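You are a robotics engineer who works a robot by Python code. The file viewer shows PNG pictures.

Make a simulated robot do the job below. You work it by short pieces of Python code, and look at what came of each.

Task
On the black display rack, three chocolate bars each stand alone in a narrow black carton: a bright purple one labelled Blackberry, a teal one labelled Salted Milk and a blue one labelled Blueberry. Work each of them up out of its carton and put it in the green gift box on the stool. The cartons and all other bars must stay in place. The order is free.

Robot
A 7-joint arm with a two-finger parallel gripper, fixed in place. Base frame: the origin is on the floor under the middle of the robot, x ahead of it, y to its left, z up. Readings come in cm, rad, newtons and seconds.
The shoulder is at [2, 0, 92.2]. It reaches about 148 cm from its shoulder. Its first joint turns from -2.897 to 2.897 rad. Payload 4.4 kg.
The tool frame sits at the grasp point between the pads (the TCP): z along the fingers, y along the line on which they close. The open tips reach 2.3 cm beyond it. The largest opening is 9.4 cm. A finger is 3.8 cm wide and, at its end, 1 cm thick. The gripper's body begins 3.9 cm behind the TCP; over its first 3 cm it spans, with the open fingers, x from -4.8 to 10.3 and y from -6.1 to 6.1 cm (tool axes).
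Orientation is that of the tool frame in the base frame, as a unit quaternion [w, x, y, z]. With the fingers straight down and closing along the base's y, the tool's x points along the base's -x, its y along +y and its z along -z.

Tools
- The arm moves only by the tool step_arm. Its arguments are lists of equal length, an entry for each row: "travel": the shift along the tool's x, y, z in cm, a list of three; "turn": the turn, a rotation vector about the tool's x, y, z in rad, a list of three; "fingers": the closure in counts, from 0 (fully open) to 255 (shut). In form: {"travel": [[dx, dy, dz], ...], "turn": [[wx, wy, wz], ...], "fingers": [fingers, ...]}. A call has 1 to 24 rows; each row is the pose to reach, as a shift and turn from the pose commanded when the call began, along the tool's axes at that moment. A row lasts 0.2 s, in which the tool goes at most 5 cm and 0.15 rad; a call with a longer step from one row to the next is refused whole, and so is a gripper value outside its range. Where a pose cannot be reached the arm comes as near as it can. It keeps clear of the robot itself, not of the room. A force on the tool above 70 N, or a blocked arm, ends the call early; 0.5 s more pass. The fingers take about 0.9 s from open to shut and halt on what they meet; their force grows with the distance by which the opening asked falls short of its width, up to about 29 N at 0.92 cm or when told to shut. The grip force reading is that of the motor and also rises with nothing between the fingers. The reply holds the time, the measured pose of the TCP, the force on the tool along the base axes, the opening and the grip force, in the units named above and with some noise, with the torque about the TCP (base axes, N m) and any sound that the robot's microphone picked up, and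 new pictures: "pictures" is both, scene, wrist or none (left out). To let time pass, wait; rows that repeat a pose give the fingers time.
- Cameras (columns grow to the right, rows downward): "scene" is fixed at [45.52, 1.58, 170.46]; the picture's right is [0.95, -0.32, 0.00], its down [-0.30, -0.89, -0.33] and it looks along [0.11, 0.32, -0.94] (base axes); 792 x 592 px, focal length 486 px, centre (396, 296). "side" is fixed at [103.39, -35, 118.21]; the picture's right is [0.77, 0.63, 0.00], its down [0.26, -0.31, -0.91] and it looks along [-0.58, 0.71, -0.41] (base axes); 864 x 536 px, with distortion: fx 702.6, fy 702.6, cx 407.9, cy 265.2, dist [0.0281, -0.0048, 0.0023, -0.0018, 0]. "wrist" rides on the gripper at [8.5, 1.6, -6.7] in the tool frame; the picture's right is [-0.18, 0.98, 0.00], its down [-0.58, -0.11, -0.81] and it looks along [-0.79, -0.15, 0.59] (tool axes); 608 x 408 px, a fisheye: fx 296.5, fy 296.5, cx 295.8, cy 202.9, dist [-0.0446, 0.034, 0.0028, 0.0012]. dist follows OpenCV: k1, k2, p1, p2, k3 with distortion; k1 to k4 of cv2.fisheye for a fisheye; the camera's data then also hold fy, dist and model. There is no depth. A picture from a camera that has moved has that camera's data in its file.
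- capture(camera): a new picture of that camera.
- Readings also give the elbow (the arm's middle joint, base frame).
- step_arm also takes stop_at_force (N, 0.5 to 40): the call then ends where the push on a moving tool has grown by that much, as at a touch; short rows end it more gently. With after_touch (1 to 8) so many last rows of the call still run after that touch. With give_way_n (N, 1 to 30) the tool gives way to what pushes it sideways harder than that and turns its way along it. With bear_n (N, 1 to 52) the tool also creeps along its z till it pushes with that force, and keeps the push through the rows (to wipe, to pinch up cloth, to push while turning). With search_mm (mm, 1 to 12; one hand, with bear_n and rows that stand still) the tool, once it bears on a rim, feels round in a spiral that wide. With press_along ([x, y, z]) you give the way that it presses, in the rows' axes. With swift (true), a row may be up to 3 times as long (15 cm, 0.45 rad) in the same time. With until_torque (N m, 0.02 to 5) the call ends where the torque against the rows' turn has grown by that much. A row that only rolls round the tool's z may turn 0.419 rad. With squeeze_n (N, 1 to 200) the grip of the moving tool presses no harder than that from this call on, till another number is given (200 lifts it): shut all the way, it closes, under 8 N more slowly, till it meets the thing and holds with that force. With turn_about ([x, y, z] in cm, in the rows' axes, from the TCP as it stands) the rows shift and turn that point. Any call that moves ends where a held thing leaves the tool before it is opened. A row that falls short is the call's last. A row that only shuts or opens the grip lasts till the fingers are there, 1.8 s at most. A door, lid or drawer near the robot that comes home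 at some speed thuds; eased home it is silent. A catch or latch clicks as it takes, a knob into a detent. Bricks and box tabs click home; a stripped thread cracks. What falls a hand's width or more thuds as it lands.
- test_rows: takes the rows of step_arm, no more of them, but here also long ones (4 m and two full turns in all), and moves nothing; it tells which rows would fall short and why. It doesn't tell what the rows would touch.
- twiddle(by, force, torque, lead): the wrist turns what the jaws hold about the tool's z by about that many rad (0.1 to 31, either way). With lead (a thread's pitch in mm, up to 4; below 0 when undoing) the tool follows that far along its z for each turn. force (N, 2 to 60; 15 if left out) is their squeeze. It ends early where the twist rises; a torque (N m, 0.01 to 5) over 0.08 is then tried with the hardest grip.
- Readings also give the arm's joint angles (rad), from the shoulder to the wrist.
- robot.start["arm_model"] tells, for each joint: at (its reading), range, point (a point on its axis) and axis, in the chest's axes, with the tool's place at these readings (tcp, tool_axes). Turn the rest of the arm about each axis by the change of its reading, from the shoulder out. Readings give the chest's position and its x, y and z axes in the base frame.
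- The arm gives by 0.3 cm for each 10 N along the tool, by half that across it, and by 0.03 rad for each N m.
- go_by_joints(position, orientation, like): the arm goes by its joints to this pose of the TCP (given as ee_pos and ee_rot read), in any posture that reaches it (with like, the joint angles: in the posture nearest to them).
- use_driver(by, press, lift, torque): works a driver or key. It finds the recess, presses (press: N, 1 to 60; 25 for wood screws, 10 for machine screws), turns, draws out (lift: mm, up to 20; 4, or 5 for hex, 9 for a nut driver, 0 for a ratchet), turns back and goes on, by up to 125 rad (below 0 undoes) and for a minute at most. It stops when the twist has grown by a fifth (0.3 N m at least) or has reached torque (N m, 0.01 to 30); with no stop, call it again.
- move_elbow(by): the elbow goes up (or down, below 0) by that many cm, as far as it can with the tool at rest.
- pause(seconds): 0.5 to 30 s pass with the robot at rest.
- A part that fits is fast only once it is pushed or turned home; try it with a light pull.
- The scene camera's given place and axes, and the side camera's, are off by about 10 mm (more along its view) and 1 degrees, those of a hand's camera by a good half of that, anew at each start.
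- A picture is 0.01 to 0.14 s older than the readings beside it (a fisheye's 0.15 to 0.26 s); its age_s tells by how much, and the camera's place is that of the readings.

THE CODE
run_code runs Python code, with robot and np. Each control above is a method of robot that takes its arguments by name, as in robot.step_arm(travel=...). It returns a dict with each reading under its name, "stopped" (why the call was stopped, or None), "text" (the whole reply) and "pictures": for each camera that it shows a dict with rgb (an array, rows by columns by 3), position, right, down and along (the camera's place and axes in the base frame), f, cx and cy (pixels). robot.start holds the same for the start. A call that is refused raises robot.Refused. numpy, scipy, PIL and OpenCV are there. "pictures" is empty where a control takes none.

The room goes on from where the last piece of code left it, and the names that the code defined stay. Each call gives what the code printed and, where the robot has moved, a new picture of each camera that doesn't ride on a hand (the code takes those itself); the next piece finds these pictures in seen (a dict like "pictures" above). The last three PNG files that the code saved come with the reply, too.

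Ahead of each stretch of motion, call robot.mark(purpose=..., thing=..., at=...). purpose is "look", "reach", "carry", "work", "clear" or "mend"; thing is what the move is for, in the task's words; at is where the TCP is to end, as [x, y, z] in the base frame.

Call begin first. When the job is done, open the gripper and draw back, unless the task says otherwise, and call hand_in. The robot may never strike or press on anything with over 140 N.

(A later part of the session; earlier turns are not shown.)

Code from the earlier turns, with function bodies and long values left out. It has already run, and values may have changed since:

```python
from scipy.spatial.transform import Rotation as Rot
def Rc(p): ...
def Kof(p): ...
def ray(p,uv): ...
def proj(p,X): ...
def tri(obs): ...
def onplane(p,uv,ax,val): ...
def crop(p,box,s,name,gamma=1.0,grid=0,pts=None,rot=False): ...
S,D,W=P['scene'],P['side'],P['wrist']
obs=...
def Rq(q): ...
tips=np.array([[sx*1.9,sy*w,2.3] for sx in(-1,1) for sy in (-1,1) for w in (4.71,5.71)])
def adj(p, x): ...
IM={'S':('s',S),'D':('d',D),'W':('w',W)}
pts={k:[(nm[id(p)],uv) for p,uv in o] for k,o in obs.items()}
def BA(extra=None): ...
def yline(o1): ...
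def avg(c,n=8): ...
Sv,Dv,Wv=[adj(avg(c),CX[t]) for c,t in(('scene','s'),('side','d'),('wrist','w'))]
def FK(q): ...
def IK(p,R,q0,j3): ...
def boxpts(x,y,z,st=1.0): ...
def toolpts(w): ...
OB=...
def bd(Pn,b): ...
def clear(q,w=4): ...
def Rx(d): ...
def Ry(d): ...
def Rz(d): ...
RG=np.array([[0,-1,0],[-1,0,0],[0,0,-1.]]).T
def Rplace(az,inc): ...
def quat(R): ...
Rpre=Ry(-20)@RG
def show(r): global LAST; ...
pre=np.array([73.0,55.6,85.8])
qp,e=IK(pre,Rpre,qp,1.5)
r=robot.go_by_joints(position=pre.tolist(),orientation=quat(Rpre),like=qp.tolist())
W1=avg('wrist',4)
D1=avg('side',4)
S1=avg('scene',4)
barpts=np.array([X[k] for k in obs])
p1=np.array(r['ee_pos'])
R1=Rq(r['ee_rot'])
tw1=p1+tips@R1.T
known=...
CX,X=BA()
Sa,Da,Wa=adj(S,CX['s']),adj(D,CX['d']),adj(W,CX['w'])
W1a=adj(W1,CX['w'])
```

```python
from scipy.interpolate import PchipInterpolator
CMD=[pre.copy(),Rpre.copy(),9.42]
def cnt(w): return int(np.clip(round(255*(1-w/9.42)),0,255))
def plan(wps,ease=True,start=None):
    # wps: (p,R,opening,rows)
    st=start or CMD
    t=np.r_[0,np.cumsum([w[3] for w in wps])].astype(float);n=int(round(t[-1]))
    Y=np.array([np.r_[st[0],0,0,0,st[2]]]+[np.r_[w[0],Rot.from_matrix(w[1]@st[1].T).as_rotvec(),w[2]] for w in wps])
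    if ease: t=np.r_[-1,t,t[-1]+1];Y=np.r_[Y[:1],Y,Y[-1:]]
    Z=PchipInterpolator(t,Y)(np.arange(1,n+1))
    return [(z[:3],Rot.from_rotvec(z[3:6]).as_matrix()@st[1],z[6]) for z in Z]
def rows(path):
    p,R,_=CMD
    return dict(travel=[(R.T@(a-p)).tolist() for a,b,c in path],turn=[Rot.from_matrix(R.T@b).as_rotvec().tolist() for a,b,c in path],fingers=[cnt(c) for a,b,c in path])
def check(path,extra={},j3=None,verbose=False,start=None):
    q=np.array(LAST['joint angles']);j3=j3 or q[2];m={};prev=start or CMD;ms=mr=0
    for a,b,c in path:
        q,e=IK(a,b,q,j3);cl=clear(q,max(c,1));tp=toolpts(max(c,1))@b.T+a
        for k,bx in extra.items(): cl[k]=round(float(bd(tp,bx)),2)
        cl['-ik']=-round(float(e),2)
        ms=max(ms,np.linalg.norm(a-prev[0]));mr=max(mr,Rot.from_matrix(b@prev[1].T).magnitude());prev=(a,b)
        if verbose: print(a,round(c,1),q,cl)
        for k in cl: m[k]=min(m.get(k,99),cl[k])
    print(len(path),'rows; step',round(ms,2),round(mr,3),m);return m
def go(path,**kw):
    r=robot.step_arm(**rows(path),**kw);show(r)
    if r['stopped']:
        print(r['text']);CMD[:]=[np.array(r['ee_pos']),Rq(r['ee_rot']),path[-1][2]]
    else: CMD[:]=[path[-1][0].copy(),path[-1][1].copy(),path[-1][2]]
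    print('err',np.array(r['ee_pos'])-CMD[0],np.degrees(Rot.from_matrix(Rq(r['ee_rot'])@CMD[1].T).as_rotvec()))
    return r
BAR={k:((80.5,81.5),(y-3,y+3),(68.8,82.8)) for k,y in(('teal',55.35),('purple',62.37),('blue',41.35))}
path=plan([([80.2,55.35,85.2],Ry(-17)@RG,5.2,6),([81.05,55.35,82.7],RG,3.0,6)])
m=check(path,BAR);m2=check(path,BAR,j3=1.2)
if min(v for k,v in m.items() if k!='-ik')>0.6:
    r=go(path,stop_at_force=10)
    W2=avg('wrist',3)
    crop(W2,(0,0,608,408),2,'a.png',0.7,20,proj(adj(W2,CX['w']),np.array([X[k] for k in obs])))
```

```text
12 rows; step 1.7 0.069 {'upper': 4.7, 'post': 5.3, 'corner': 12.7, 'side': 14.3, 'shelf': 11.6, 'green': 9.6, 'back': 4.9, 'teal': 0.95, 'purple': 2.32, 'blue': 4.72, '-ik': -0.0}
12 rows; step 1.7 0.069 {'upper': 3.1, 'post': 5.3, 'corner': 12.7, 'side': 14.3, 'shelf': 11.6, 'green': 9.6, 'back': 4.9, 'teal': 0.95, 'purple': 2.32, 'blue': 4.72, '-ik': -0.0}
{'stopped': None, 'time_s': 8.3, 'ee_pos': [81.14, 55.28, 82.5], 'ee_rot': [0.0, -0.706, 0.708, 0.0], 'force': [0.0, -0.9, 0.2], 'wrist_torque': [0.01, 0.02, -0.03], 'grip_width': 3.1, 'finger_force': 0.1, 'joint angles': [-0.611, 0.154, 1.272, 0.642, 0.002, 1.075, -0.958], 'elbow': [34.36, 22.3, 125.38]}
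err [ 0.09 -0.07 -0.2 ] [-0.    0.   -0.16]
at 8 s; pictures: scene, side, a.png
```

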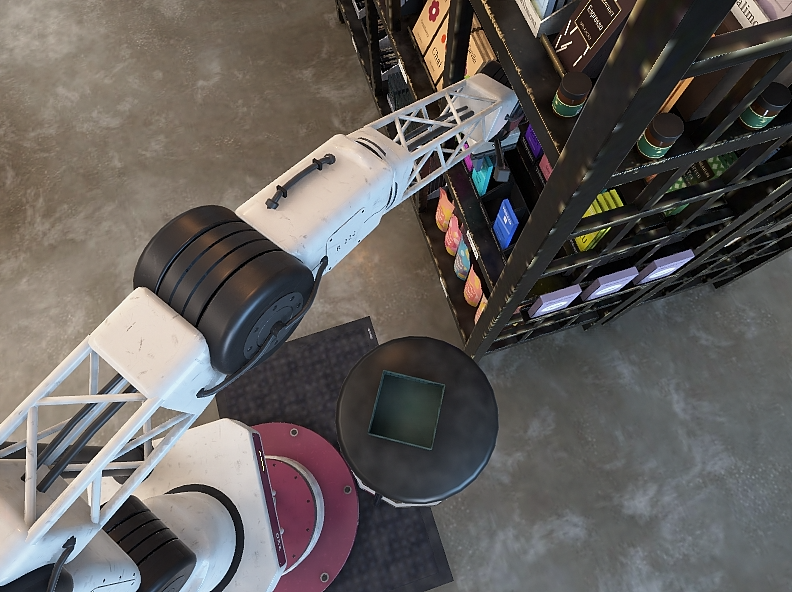

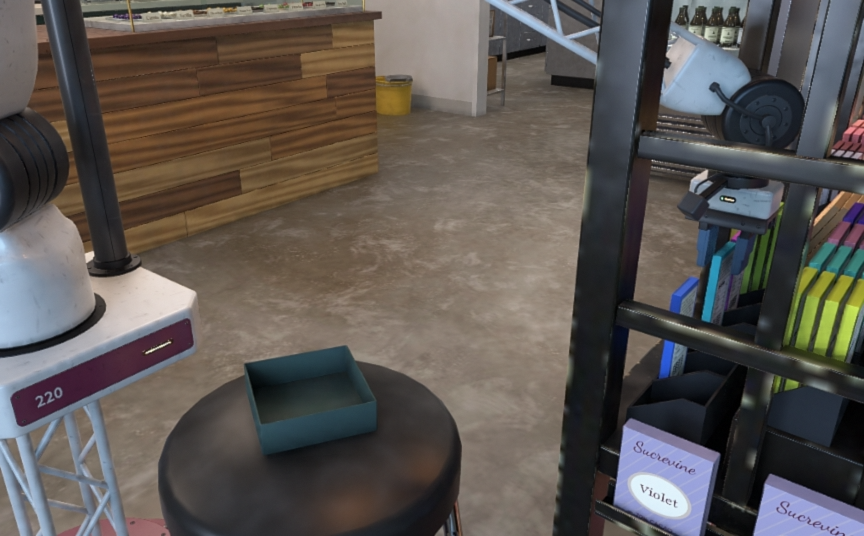

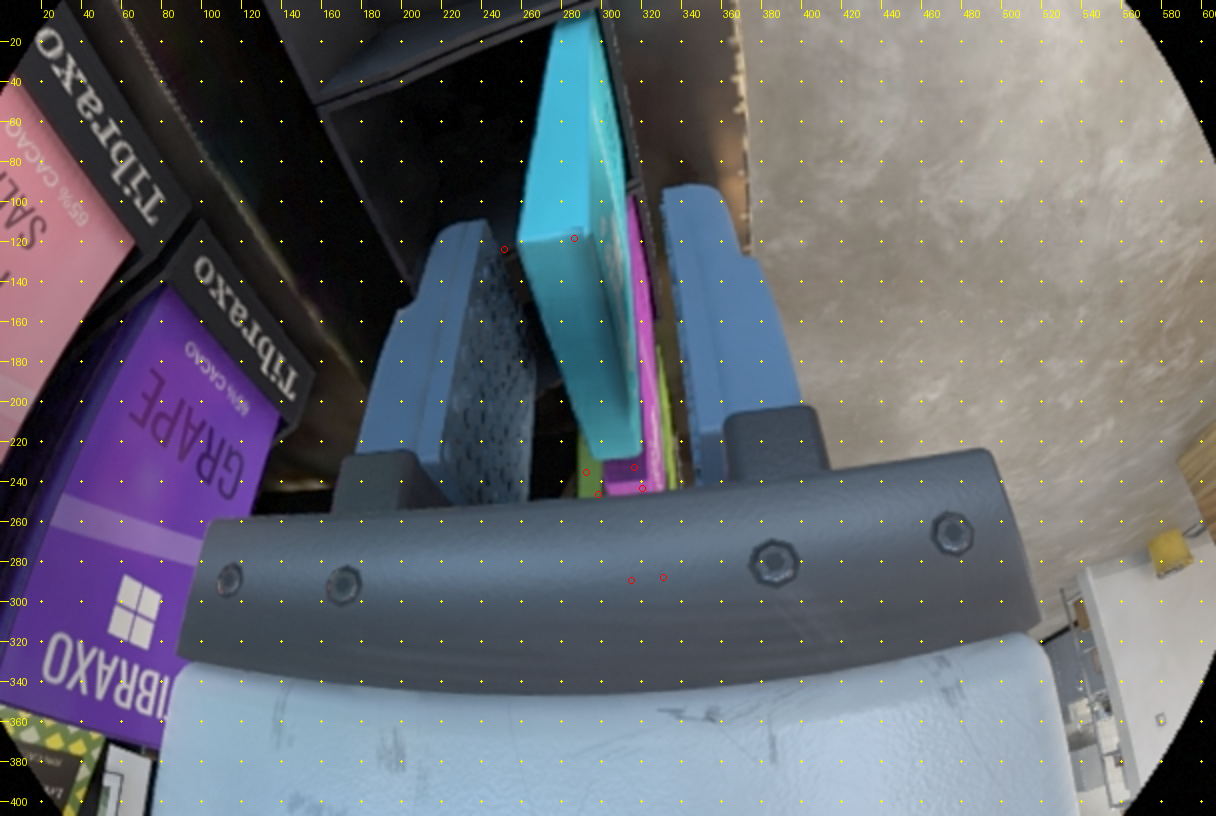

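```python
r=go([(CMD[0],CMD[1],0.0)],squeeze_n=15)
W3=avg('wrist',3)
crop(W3,(150,0,450,260),4,'a.png',0.7,10)
def barpts_tool(x0=0,ztop=-0.2,L=14.2,skew=0):
    B=boxpts((-3,3),(-.5,.5),(0,L),.25)
    return B@Ry(skew).T+np.array([x0,0,ztop])
def carton(y): return {'lip':((79.9,80.2),(y-3.5,y+3.5),(68.4,71.7)),'backw':((87.5,88),(y-3.5,y+3.5),(68.4,75.5))}
def checkbar(path,B,ob):
    for a,b,c in path:
        Q=B@b.T+a;print(a,'low',Q[:,2].min().round(2),{k:round(float(bd(Q,v)),2) for k,v in ob.items()})
lift=plan([([80.4,55.35,84.3],Ry(-6)@RG,0,3),([78.2,55.35,86.8],Ry(-16)@RG,0,4)])
check(lift,{'purple':BAR['purple'],'blue':BAR['blue']},verbose=True);checkbar(lift,barpts_tool(),carton(55.35))
```

```text
{'stopped': None, 'time_s': 9.6, 'ee_pos': [81.13, 55.28, 82.5], 'ee_rot': [0.0, -0.706, 0.708, 0.0], 'force': [-0.8, -0.5, 0.3], 'wrist_torque': [0.02, -0.02, 0.0], 'grip_width': 1.04, 'finger_force': 13.4, 'joint angles': [-0.611, 0.154, 1.272, 0.642, 0.002, 1.075, -0.958], 'elbow': [34.36, 22.3, 125.38]}
err [ 0.08 -0.07 -0.2 ] [-0.    0.   -0.16]
[80.95 55.35 82.99] 0.0 [-0.61  0.14  1.27  0.65 -0.01  1.06 -0.95] {'upper': 3.4, 'post': 5.8, 'corner': 12.8, 'side': 14.5, 'shelf': 11.9, 'green': 9.6, 'back': 5.1, 'purple': 2.12, 'blue': 5.0, '-ik': -0.0}
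[80.7  55.35 83.63] 0.0 [-0.62  0.12  1.27  0.68 -0.04  1.02 -0.93] {'upper': 3.3, 'post': 5.5, 'corner': 13.2, 'side': 14.8, 'shelf': 12.4, 'green': 9.8, 'back': 5.5, 'purple': 2.12, 'blue': 5.65, '-ik': -0.0}
[80.4  55.35 84.3 ] 0.0 [-0.63  0.1   1.27  0.7  -0.07  0.98 -0.91] {'upper': 3.3, 'post': 5.3, 'corner': 13.6, 'side': 15.1, 'shelf': 13.1, 'green': 10.0, 'back': 6.0, 'purple': 2.12, 'blue': 6.33, '-ik': -0.0}
[79.88 55.35 85.01] 0.0 [-0.63  0.07  1.27  0.74 -0.11  0.94 -0.87] {'upper': 3.4, 'post': 5.3, 'corner': 13.7, 'side': 15.1, 'shelf': 13.7, 'green': 10.3, 'back': 6.8, 'purple': 2.12, 'blue': 7.09, '-ik': -0.0}
[79.15 55.35 85.84] 0.0 [-0.65  0.04  1.27  0.78 -0.16  0.89 -0.83] {'upper': 3.7, 'post': 5.3, 'corner': 13.7, 'side': 15.1, 'shelf': 14.5, 'green': 10.8, 'back': 7.8, 'purple': 2.33, 'blue': 8.07, '-ik': -0.0}
[78.49 55.35 86.52] 0.0 [-0.66  0.02  1.27  0.81 -0.21  0.85 -0.79] {'upper': 4.0, 'post': 5.7, 'corner': 13.7, 'side': 15.1, 'shelf': 15.1, 'green': 11.3, 'back': 8.7, 'purple': 2.79, 'blue': 8.94, '-ik': -0.0}
[78.2  55.35 86.8 ] 0.0 [-0.66  0.01  1.27  0.82 -0.23  0.83 -0.77] {'upper': 4.2, 'post': 6.0, 'corner': 13.7, 'side': 15.1, 'shelf': 15.4, 'green': 11.5, 'back': 9.1, 'purple': 3.04, 'blue': 9.32, '-ik': -0.0}
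7 rows; step 1.11 0.058 {'upper': 3.3, 'post': 5.3, 'corner': 12.8, 'side': 14.5, 'shelf': 11.9, 'green': 9.6, 'back': 5.1, 'purple': 2.12, 'blue': 5.0, '-ik': -0.0}
[80.95 55.35 82.99] low 68.98 {'lip': 0.46, 'backw': 5.79}
[80.7  55.35 83.63] low 69.63 {'lip': 0.73, 'backw': 5.45}
[80.4  55.35 84.3 ] low 70.32 {'lip': 1.02, 'backw': 5.14}
[79.88 55.35 85.01] low 71.1 {'lip': 1.23, 'backw': 4.98}
[79.15 55.35 85.84] low 72.04 {'lip': 1.44, 'backw': 4.93}
[78.49 55.35 86.52] low 72.86 {'lip': 1.81, 'backw': 4.94}
[78.2  55.35 86.8 ] low 73.2 {'lip': 2.04, 'backw': 4.96}
at 10 s; pictures: scene, side, a.png
```

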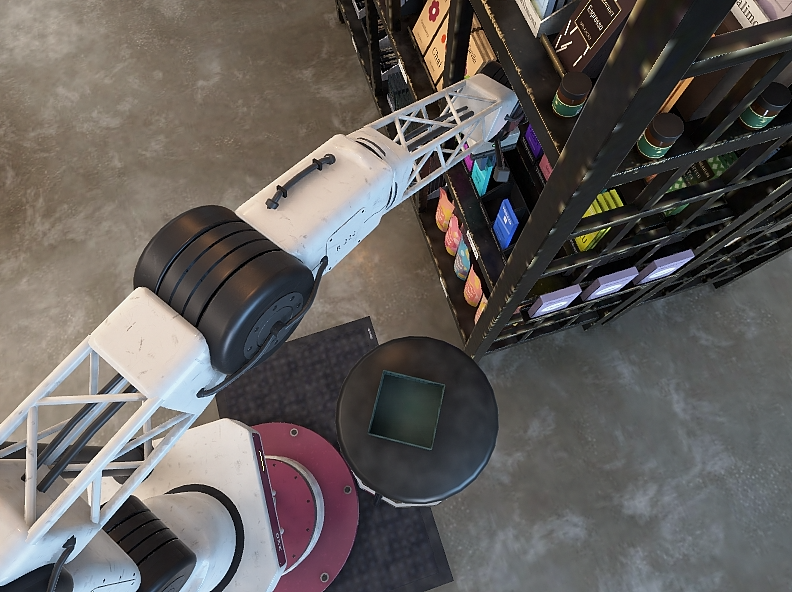

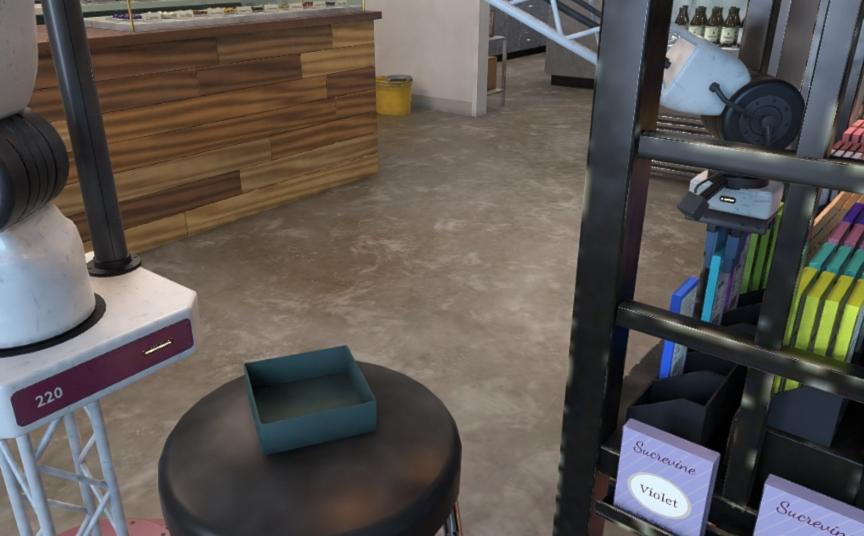

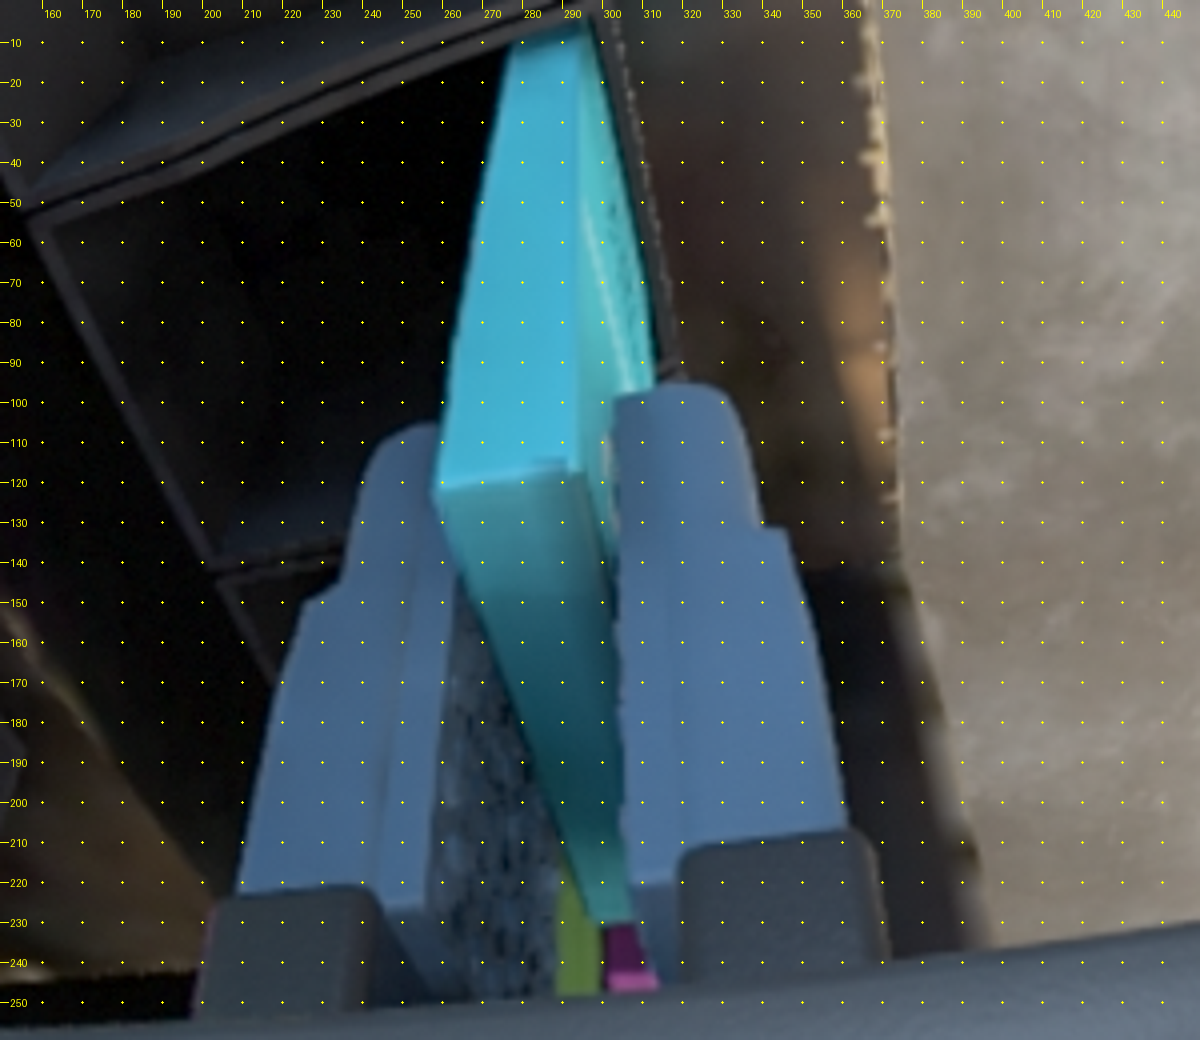

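```python
lift=plan([([80.4,55.37,84.4],Ry(-6)@RG,0,3),([78.2,55.37,87.2],Ry(-16)@RG,0,4)])
robot.mark(purpose='work',thing='teal Salted Milk bar, up out of its carton',at=[78.2,55.37,87.2])
r=go(lift,stop_at_force=8)
print(clear(np.array(r['joint angles']),1))
W4=avg('wrist',3);D4=avg('side',3)
crop(W4,(0,0,608,408),2,'a.png',0.6,20)
crop(D4,(620,170,790,430),5,'b.png',0.6,10)
```

```text
{'stopped': None, 'time_s': 12.3, 'ee_pos': [78.22, 55.19, 87.16], 'ee_rot': [-0.097, 0.701, -0.7, 0.097], 'force': [-0.2, -0.1, -0.7], 'wrist_torque': [-0.01, 0.0, -0.05], 'grip_width': 1.04, 'finger_force': 13.1, 'joint angles': [-0.658, -0.031, 1.367, 0.726, -0.22, 0.873, -0.789], 'elbow': [27.94, 20.19, 129.16]}
err [ 0.02 -0.18 -0.04] [-0.01  0.23  0.08]
{'upper': 4.1, 'post': 6.0, 'corner': 13.6, 'side': 15.0, 'shelf': 15.6, 'green': 11.7, 'back': 9.1}
at 12 s; pictures: scene, side, a.png, b.png
```

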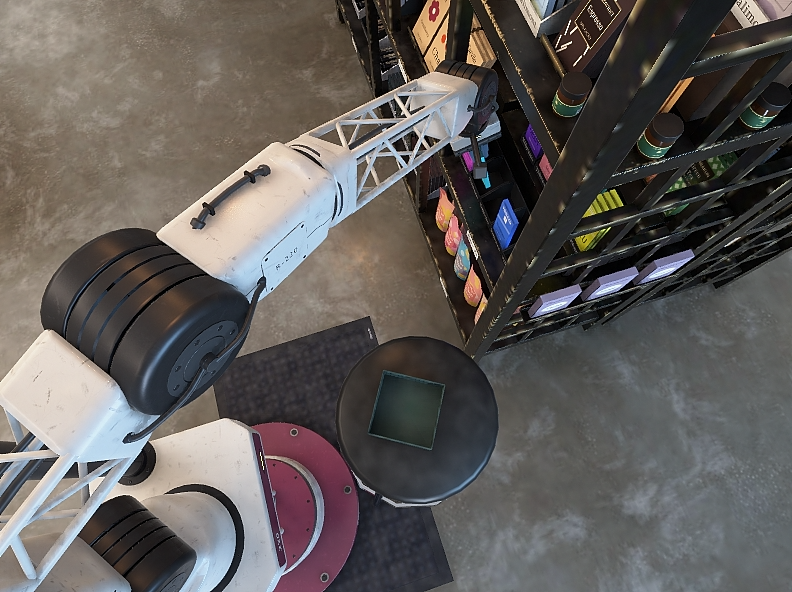

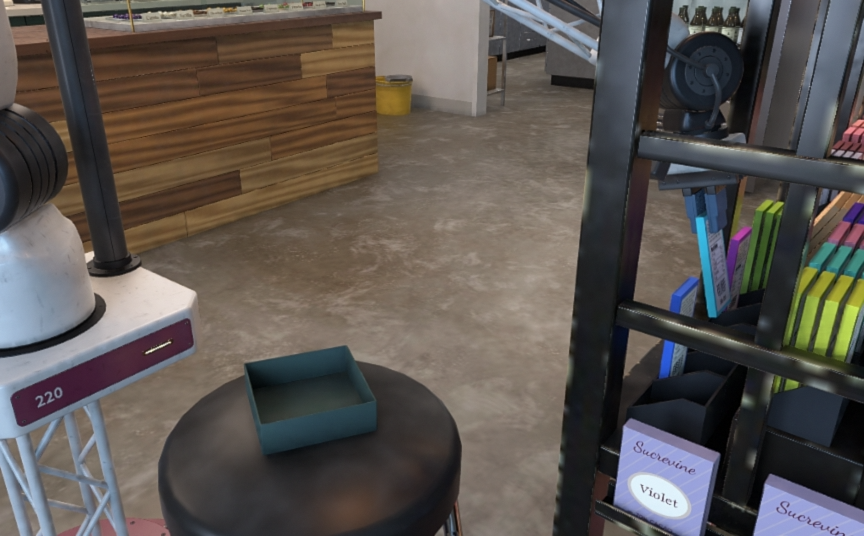

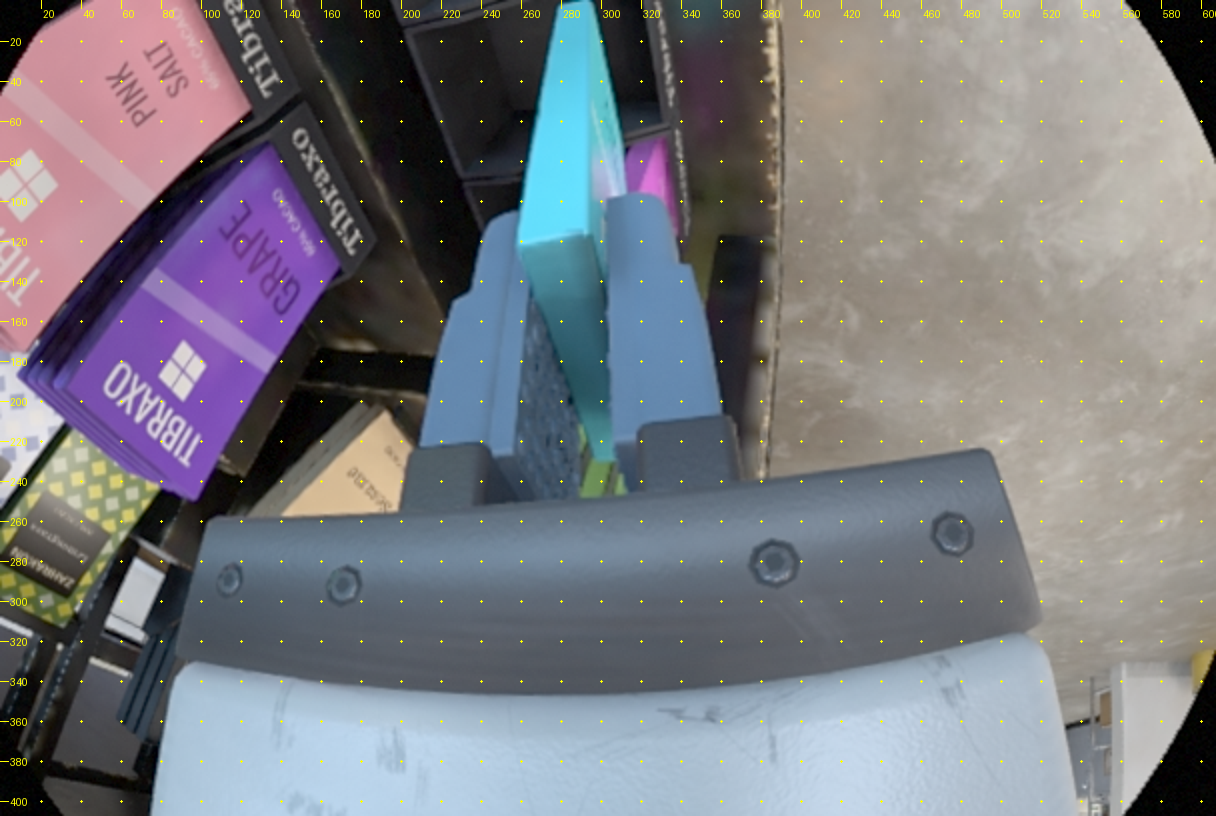

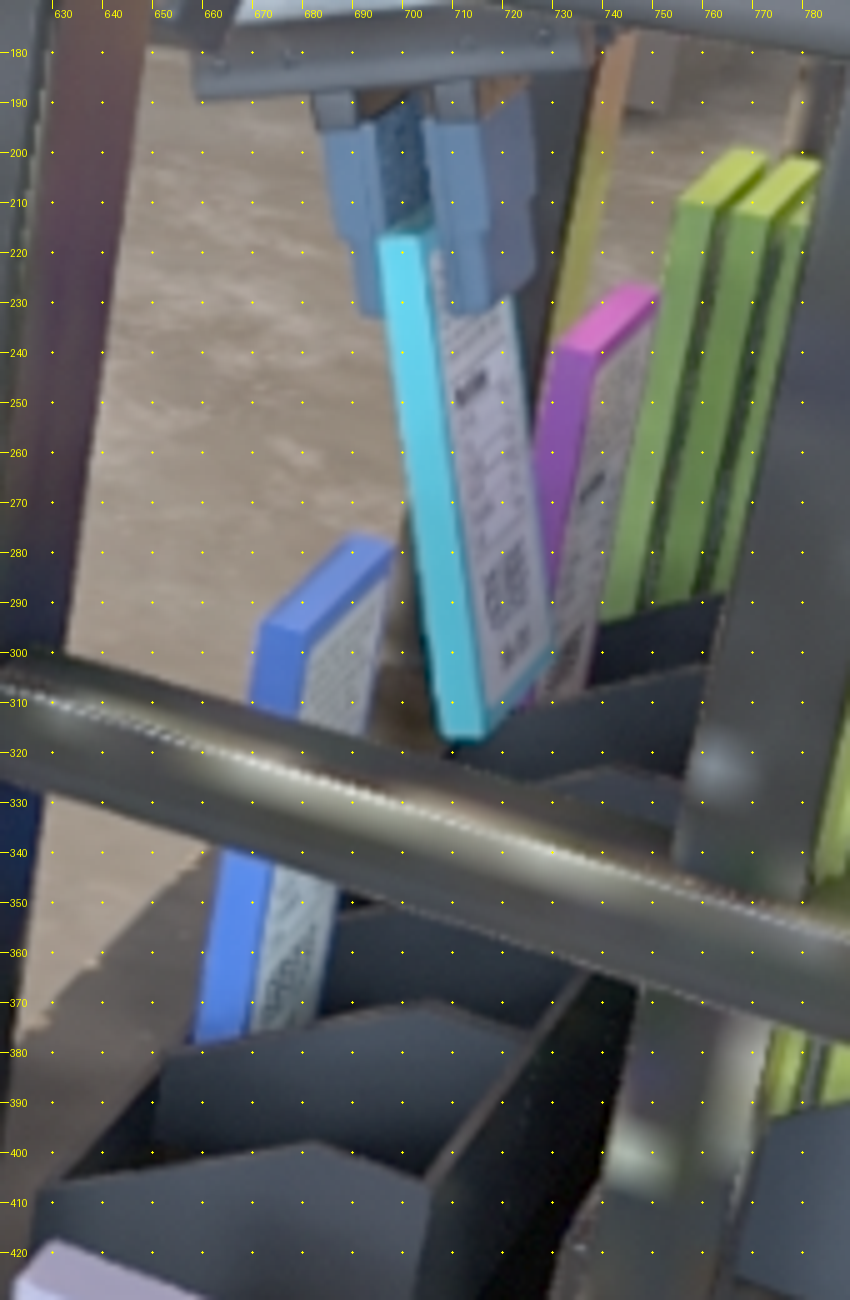

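```python
p4=np.array(r['ee_pos']);R4=Rq(r['ee_rot'])
for uv in [(695.3,216.5),(704.5,216),(708,317.5),(716.5,317.5)]:
    Q=onplane(Da,uv,1,52.2);print(Q,R4.T@(Q-p4))
Q=onplane(Da,(730.5,300),1,58.2);print(Q,R4.T@(Q-p4))
print('finger tip',[R4.T@(onplane(Da,uv,1,53.29)-p4) for uv in[(692,232.5),(717,232.3)]])
W4a=adj(W4,CX['w'])
def intool(p,uv,P_,R_,ax,val):
    o,d=ray(p,uv);o=R_.T@(o-P_);d=R_.T@d;return o+d*(val-o[ax])/d[ax]
for uv in [(258,121),(293,116),(279,1),(294,0)]: print(intool(W4a,uv,p4,R4,0,3))
print(intool(W4a,(303,230),p4,R4,0,-3))
crop(W4,(230,0,350,80),8,'a.png',0.8,10)
```

```text
[77.71 52.2  87.37] [ 2.99  0.44 -0.34]
[78.79 52.2  87.67] [ 2.99 -0.68 -0.34]
[81.3  52.2  74.25] [ 2.99  0.55 13.26]
[82.31 52.2  74.59] [ 2.99 -0.51 13.2 ]
[82.2 58.2 74.7] [-3.01 -0.45 13.07]
finger tip [array([1.9 , 1.52, 2.04]), array([ 1.9 , -1.54,  2.14])]
[ 3.   -0.32 -0.35]
[ 3.    0.63 -0.39]
[ 3.   -0.43 13.09]
[ 3.    0.56 12.56]
[-3.   -0.15 -0.13]
at 12 s; pictures: a.png
```

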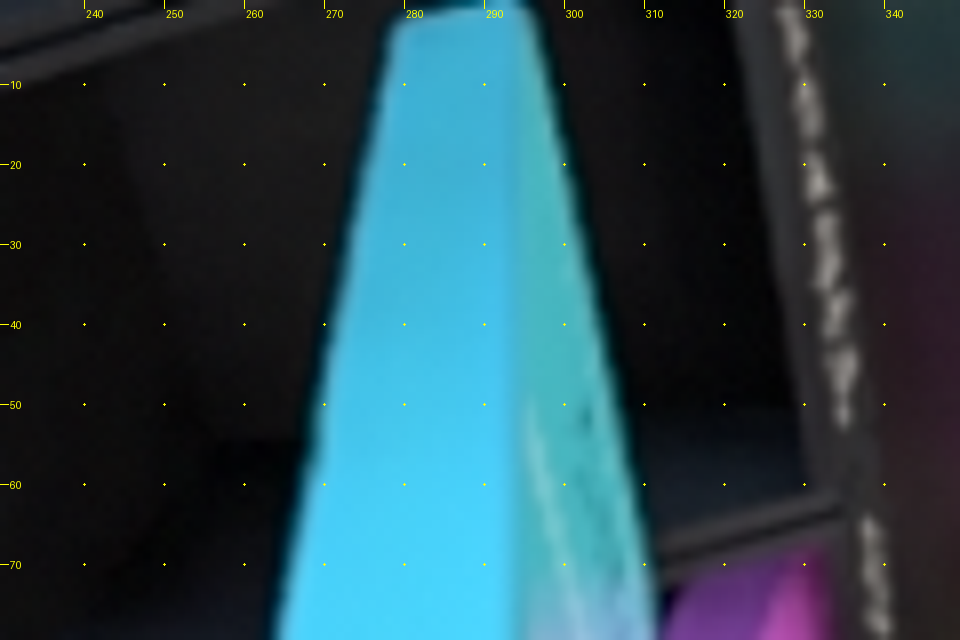

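```python
BC=np.mean([X[k] for k in 'ABCD'],0);BC[2]=68.5;AZ=239.2
def uv_(az): 
    a=np.radians(az);return np.array([np.cos(a),np.sin(a),0]),np.array([-np.sin(a),np.cos(a),0])
U,V=uv_(AZ);Z=np.array([0,0,1.]);INC=42
def place(foot,v,u=5.35,h=0,skew=0,inc=INC):
    # foot: middle of the bar's lower foot edge, tool frame
    R=Rplace(AZ,inc)@Ry(-skew)
    return BC+U*u+V*v+Z*h-R@foot,R
foot=np.array([0,-.53,13.2])
pp,Rp=place(foot,-2.9,4.0,5.0);print(U,V,pp,Rp)
OB['stool']=((32,68),(-7,29),(0,68.3))
path=plan([([70.5,54.5,88.0],Ry(-13)@RG,0,6),([57,37,88.5],Rplace(207,74),0,8),(pp,Rp,0,10)])
m=check(path,{'purple':BAR['purple'],'blue':BAR['blue']})
Bt=barpts_tool(0,-.3,13.5)
checkbar(path[:10],Bt,{**carton(55.35),'purple':BAR['purple'],'blue':BAR['blue']})
print(robot.test_rows(**rows(path))['text'])
```

```text
[-0.51 -0.86  0.  ] [ 0.86 -0.51  0.  ] [49.54 17.51 82.73] [[ 0.86 -0.34 -0.38]
 [-0.51 -0.57 -0.64]
 [ 0.    0.74 -0.67]]
24 rows; step 3.35 0.11 {'upper': 4.2, 'post': 6.1, 'corner': 9.3, 'side': 10.5, 'shelf': 15.8, 'green': 11.8, 'back': 9.5, 'stool': 11.8, 'purple': 3.45, 'blue': 9.49, '-ik': -0.0}
[77.83 55.34 87.25] low 74.42 {'lip': 2.82, 'backw': 5.57, 'purple': 1.03, 'blue': 7.99}
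[76.85 55.26 87.37] low 74.52 {'lip': 2.82, 'backw': 6.62, 'purple': 1.11, 'blue': 7.91}
[75.44 55.13 87.54] low 74.66 {'lip': 3.25, 'backw': 8.13, 'purple': 1.68, 'blue': 7.86}
[73.78 54.96 87.72] low 74.81 {'lip': 4.09, 'backw': 9.92, 'purple': 3.24, 'blue': 8.15}
[72.08 54.75 87.88] low 74.94 {'lip': 5.45, 'backw': 11.79, 'purple': 5.06, 'blue': 8.81}
[70.5 54.5 88. ] low 75.03 {'lip': 6.92, 'backw': 13.54, 'purple': 6.81, 'blue': 9.69}
[68.93 53.77 88.09] low 75.04 {'lip': 8.6, 'backw': 15.43, 'purple': 8.89, 'blue': 10.6}
[67.15 52.25 88.18] low 75.03 {'lip': 10.79, 'backw': 17.8, 'purple': 11.74, 'blue': 11.76}
[65.27 50.11 88.26] low 75.03 {'lip': 13.51, 'backw': 20.61, 'purple': 15.23, 'blue': 13.5}
[63.35 47.55 88.34] low 75.08 {'lip': 16.71, 'backw': 23.83, 'purple': 19.19, 'blue': 15.88}
every row is in reach
at 12 s; pictures: scene, side
```

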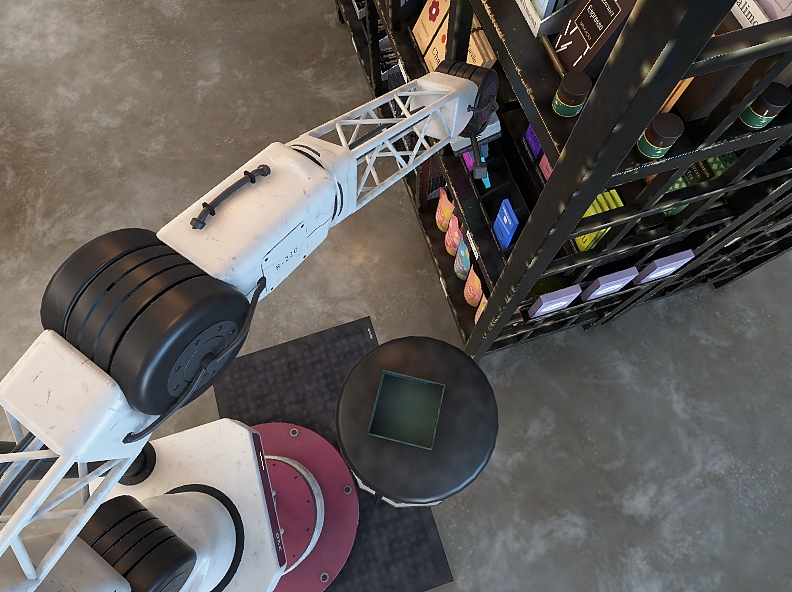

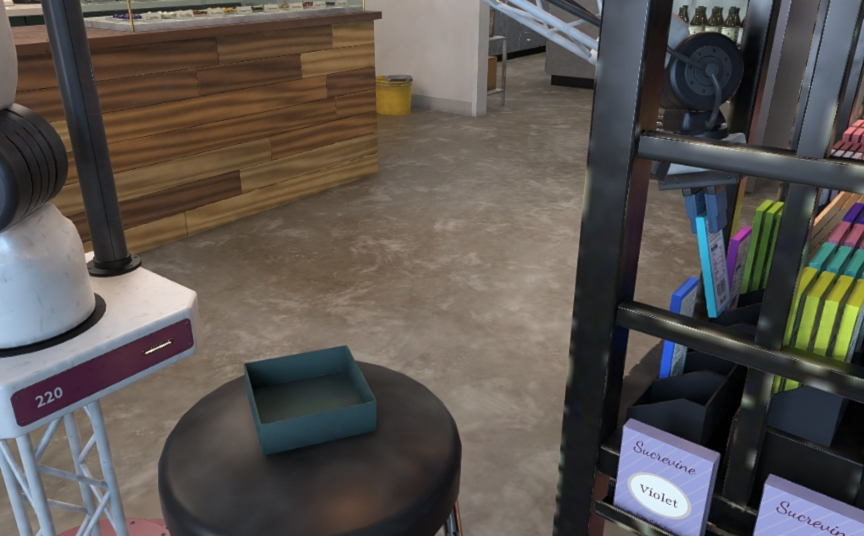

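```python
robot.mark(purpose='carry',thing='teal Salted Milk bar to the green gift box',at=place(foot,-3.1)[0].round(1).tolist())
r=go(path)
def corners(x0=0,zt=-.3,L=13.5,skew=0): return np.array([[x,y,z] for z in(0,L) for y in(-.53,.53) for x in(-3,3)])@Ry(skew).T+[x0,0,zt]
def look(Bc):
    global Wn,Dn,Sn,pn,Rn
    Wn=avg('wrist',3);Dn=avg('side',3);Sn=avg('scene',3)
    pn=np.array(LAST['ee_pos']);Rn=Rq(LAST['ee_rot'])
    Q=np.r_[Bc@Rn.T+pn,[X[k] for k in 'ABCD']]
    crop(Wn,(0,0,608,408),2,'a.png',0.6,20,proj(adj(Wn,CX['w']),Q))
    crop(Dn,(220,240,420,470),6,'b.png',0.7,10,proj(Da,Q))
    crop(Sn,(355,335,475,465),9,'c.png',0.6,10,proj(Sa,Q))
    return Q
Q=look(corners());print(Q,proj(Da,Q),proj(Sa,Q))
```

```text
{'stopped': None, 'time_s': 17.5, 'ee_pos': [49.45, 17.58, 82.55], 'ee_rot': [0.393, 0.88, -0.243, -0.109], 'force': [-0.1, 0.6, -0.7], 'wrist_torque': [0.04, -0.03, 0.0], 'grip_width': 1.04, 'finger_force': 12.9, 'joint angles': [-0.489, -0.487, 1.478, 1.395, -0.393, 1.52, -1.934], 'elbow': [15.27, 7.13, 136.46]}
err [-0.09  0.07 -0.18] [-0.1   0.12 -0.1 ]
[[47.17 19.62 82.36]
 [52.32 16.53 82.35]
 [46.81 19.01 83.15]
 [51.96 15.93 83.14]
 [42.   10.99 73.35]
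 [47.15  7.91 73.34]
 [41.64 10.38 74.14]
 [46.79  7.3  74.13]
 [47.04 20.14 72.45]
 [58.01 13.58 72.42]
 [51.42  2.55 72.5 ]
 [40.49  9.11 72.58]] [[340.14 275.77]
 [353.47 296.43]
 [334.09 270.71]
 [347.12 291.19]
 [263.6  355.48]
 [271.92 381.18]
 [257.1  350.95]
 [265.06 376.53]
 [346.26 344.68]
 [376.03 399.49]
 [259.94 424.06]
 [243.94 363.31]] [[382.25 362.67]
 [414.14 370.1 ]
 [381.15 365.59]
 [413.38 373.12]
 [371.71 421.39]
 [401.71 428.72]
 [370.56 424.75]
 [400.86 432.17]
 [382.82 369.84]
 [444.55 384.31]
 [431.29 449.52]
 [367.29 433.6 ]]
at 17 s; pictures: scene, side, a.png, b.png, c.png
```

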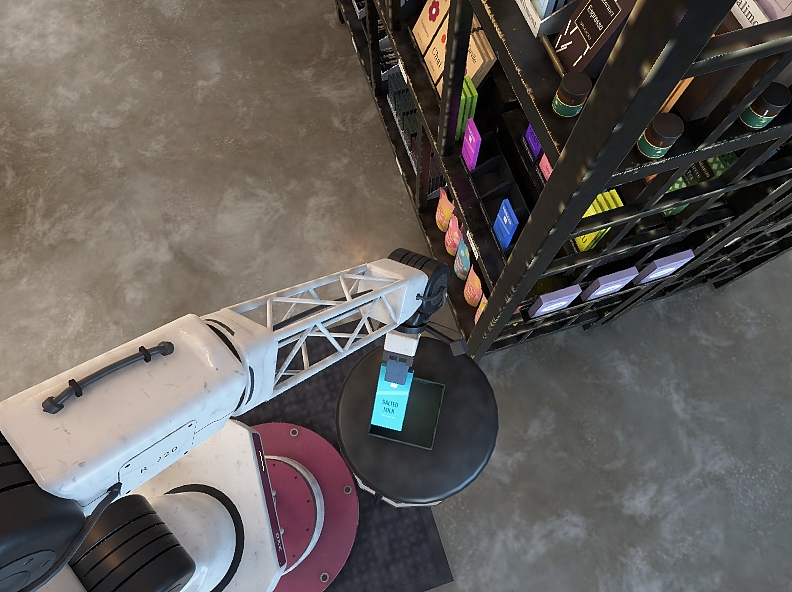

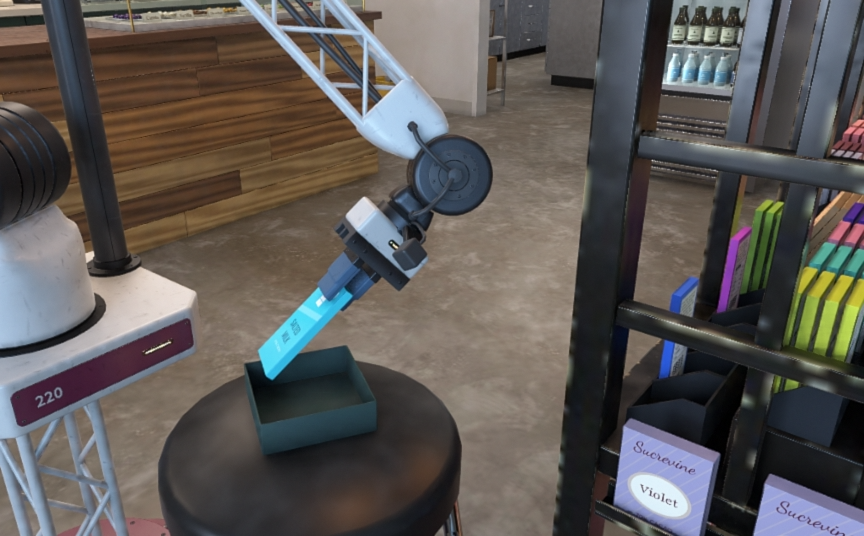

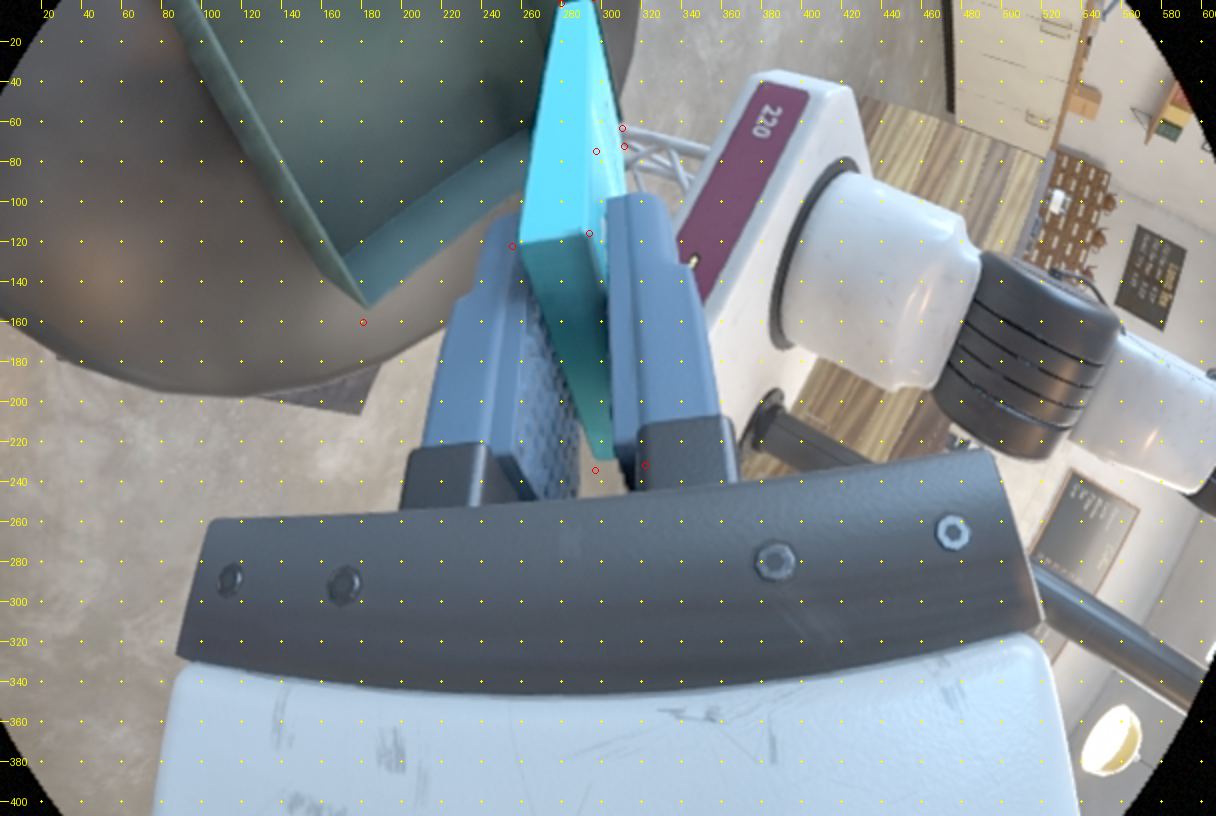

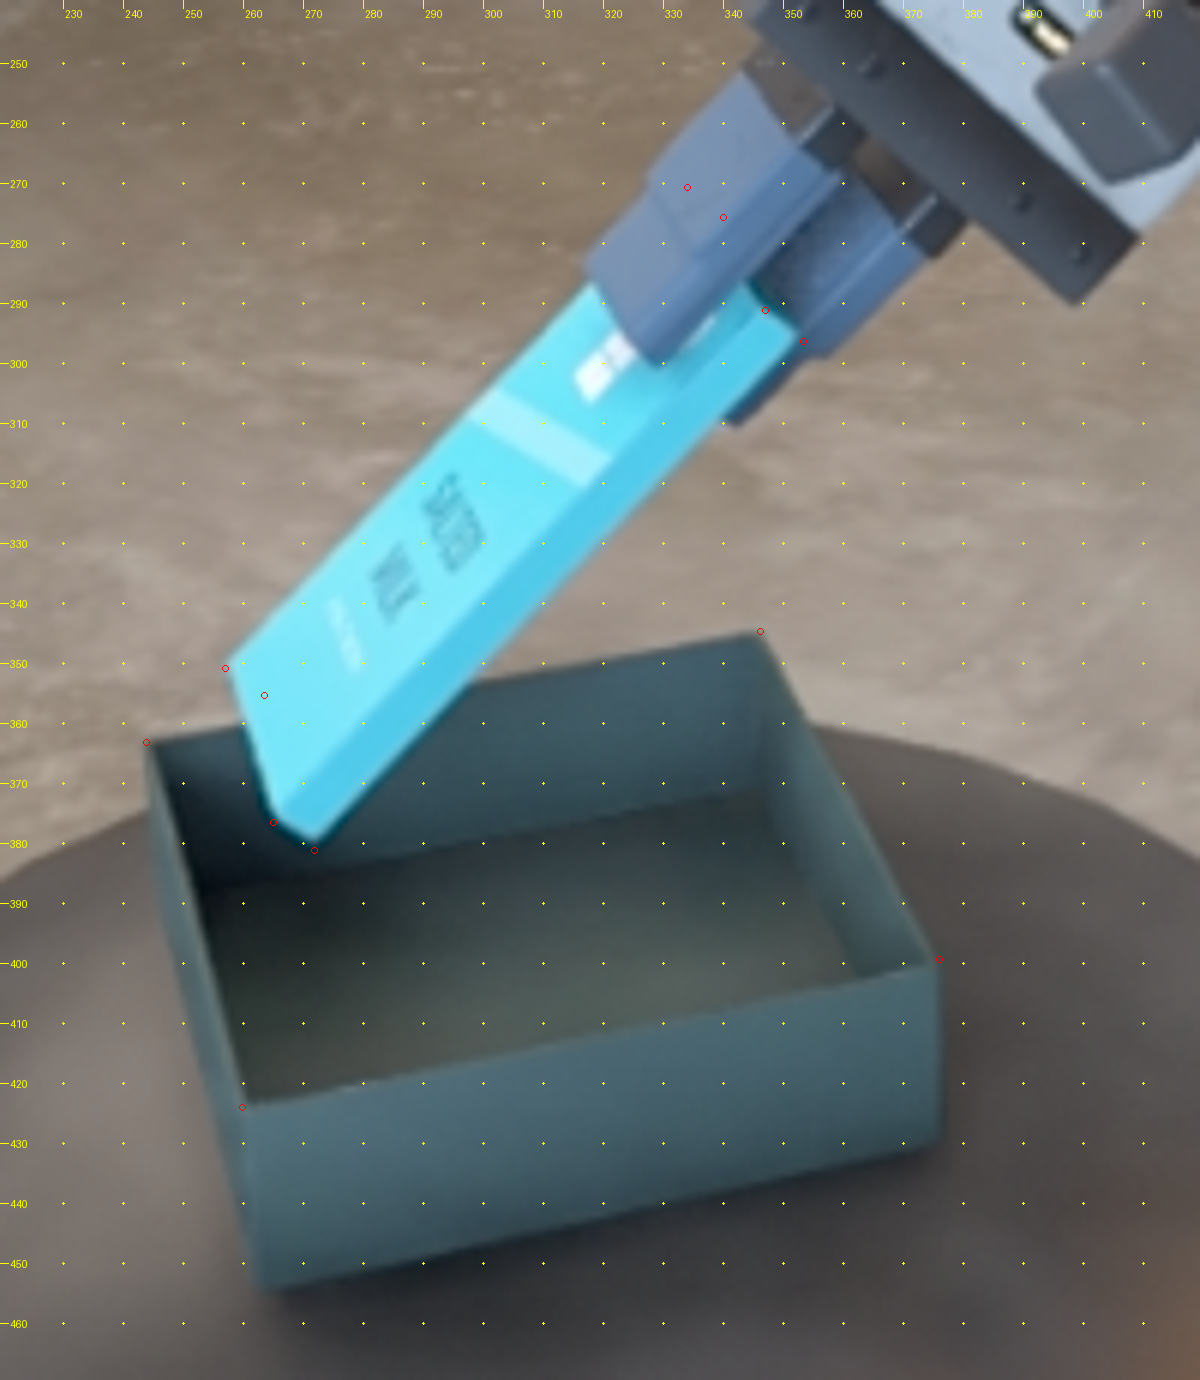

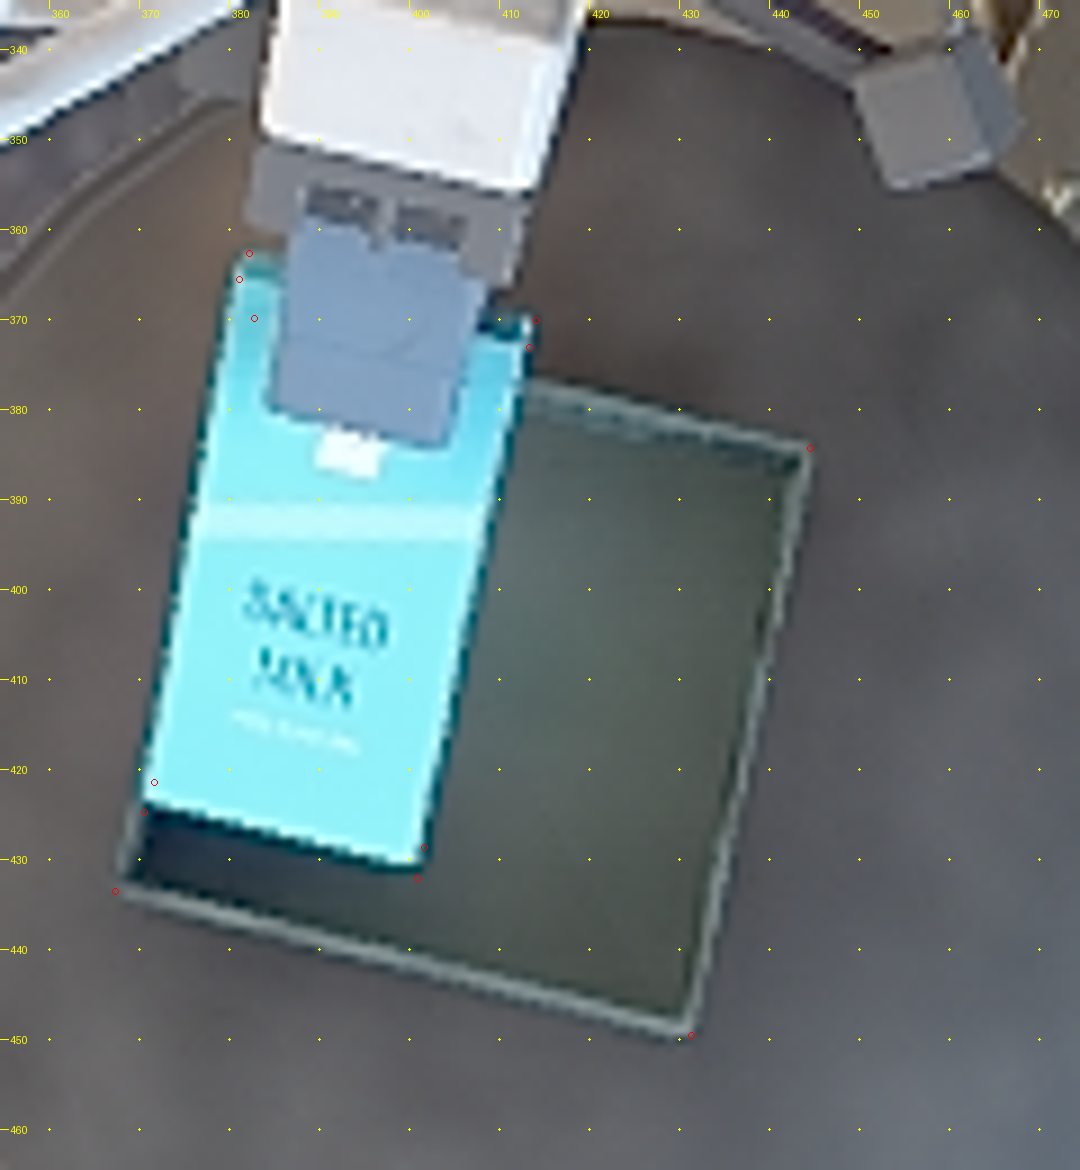

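```python
def inbox(Pn): return (np.array(Pn)-BC)@np.array([U,V,Z]).T
for k in 'ABCD': print(k,inbox(X[k]))
print(inbox(Q[:8]))
for s,d in(((370.2,423.7),(257.3,349.7)),((401.3,431.2),(264.7,375.5)),((413,372.3),(346,290))):
    t=tri([(Sa,s),(Da,d)]);print(inbox(t[0]),t[1])
def onv(p,uv,v):
    o,d=ray(p,uv);return inbox(o+d*(v-(o-BC)@V)/(d@V))
print('floor',onv(Da,(255,388),-6.2),onv(Da,(340,371.7),-6.2),'base',onv(Da,(263,454.7),6.4),onv(Da,(375,430),6.4))
# rim width from the scene picture
from scipy.ndimage import map_coordinates
g=Sv['rgb'][:,:,1]
for side in(-1,1):
    vs=side*np.arange(5.7,6.85,.1)
    print(vs,np.array([np.mean([map_coordinates(g,proj(Sa,BC+U*u+V*v+Z*4)[:,::-1].T,order=1)[0] for u in np.linspace(-5,5,40)]) for v in vs]).round())
```

```text
A [-6.43 -6.4   3.95]
B [-6.41  6.39  3.92]
C [6.44 6.37 4.  ]
D [ 6.4  -6.37  4.08]
[[-6.05 -6.01 13.86]
 [-6.04 -0.01 13.85]
 [-5.34 -6.01 14.65]
 [-5.33 -0.01 14.64]
 [ 4.01 -6.04  4.85]
 [ 4.02 -0.04  4.84]
 [ 4.72 -6.04  5.64]
 [ 4.73 -0.04  5.63]]
[ 4.61 -6.15  5.74] [0.06, 0.06]
[ 4.65 -0.    5.8 ] [0.11, 0.11]
[-5.33 -0.13 14.77] [0.1, 0.1]
floor [ 5.45 -6.2   0.41] [-5.37 -6.2   0.28] base [6.49 6.4  0.03] [-6.16  6.4  -0.15]
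[-5.7 -5.8 -5.9 -6.  -6.1 -6.2 -6.3 -6.4 -6.5 -6.6 -6.7 -6.8] [37. 36. 37. 45. 53. 60. 70. 72. 61. 51. 49. 50.]
[5.7 5.8 5.9 6.  6.1 6.2 6.3 6.4 6.5 6.6 6.7 6.8] [52. 51. 50. 50. 57. 69. 78. 68. 47. 35. 36. 38.]
at 17 s; pictures: none, as the robot has not moved
```

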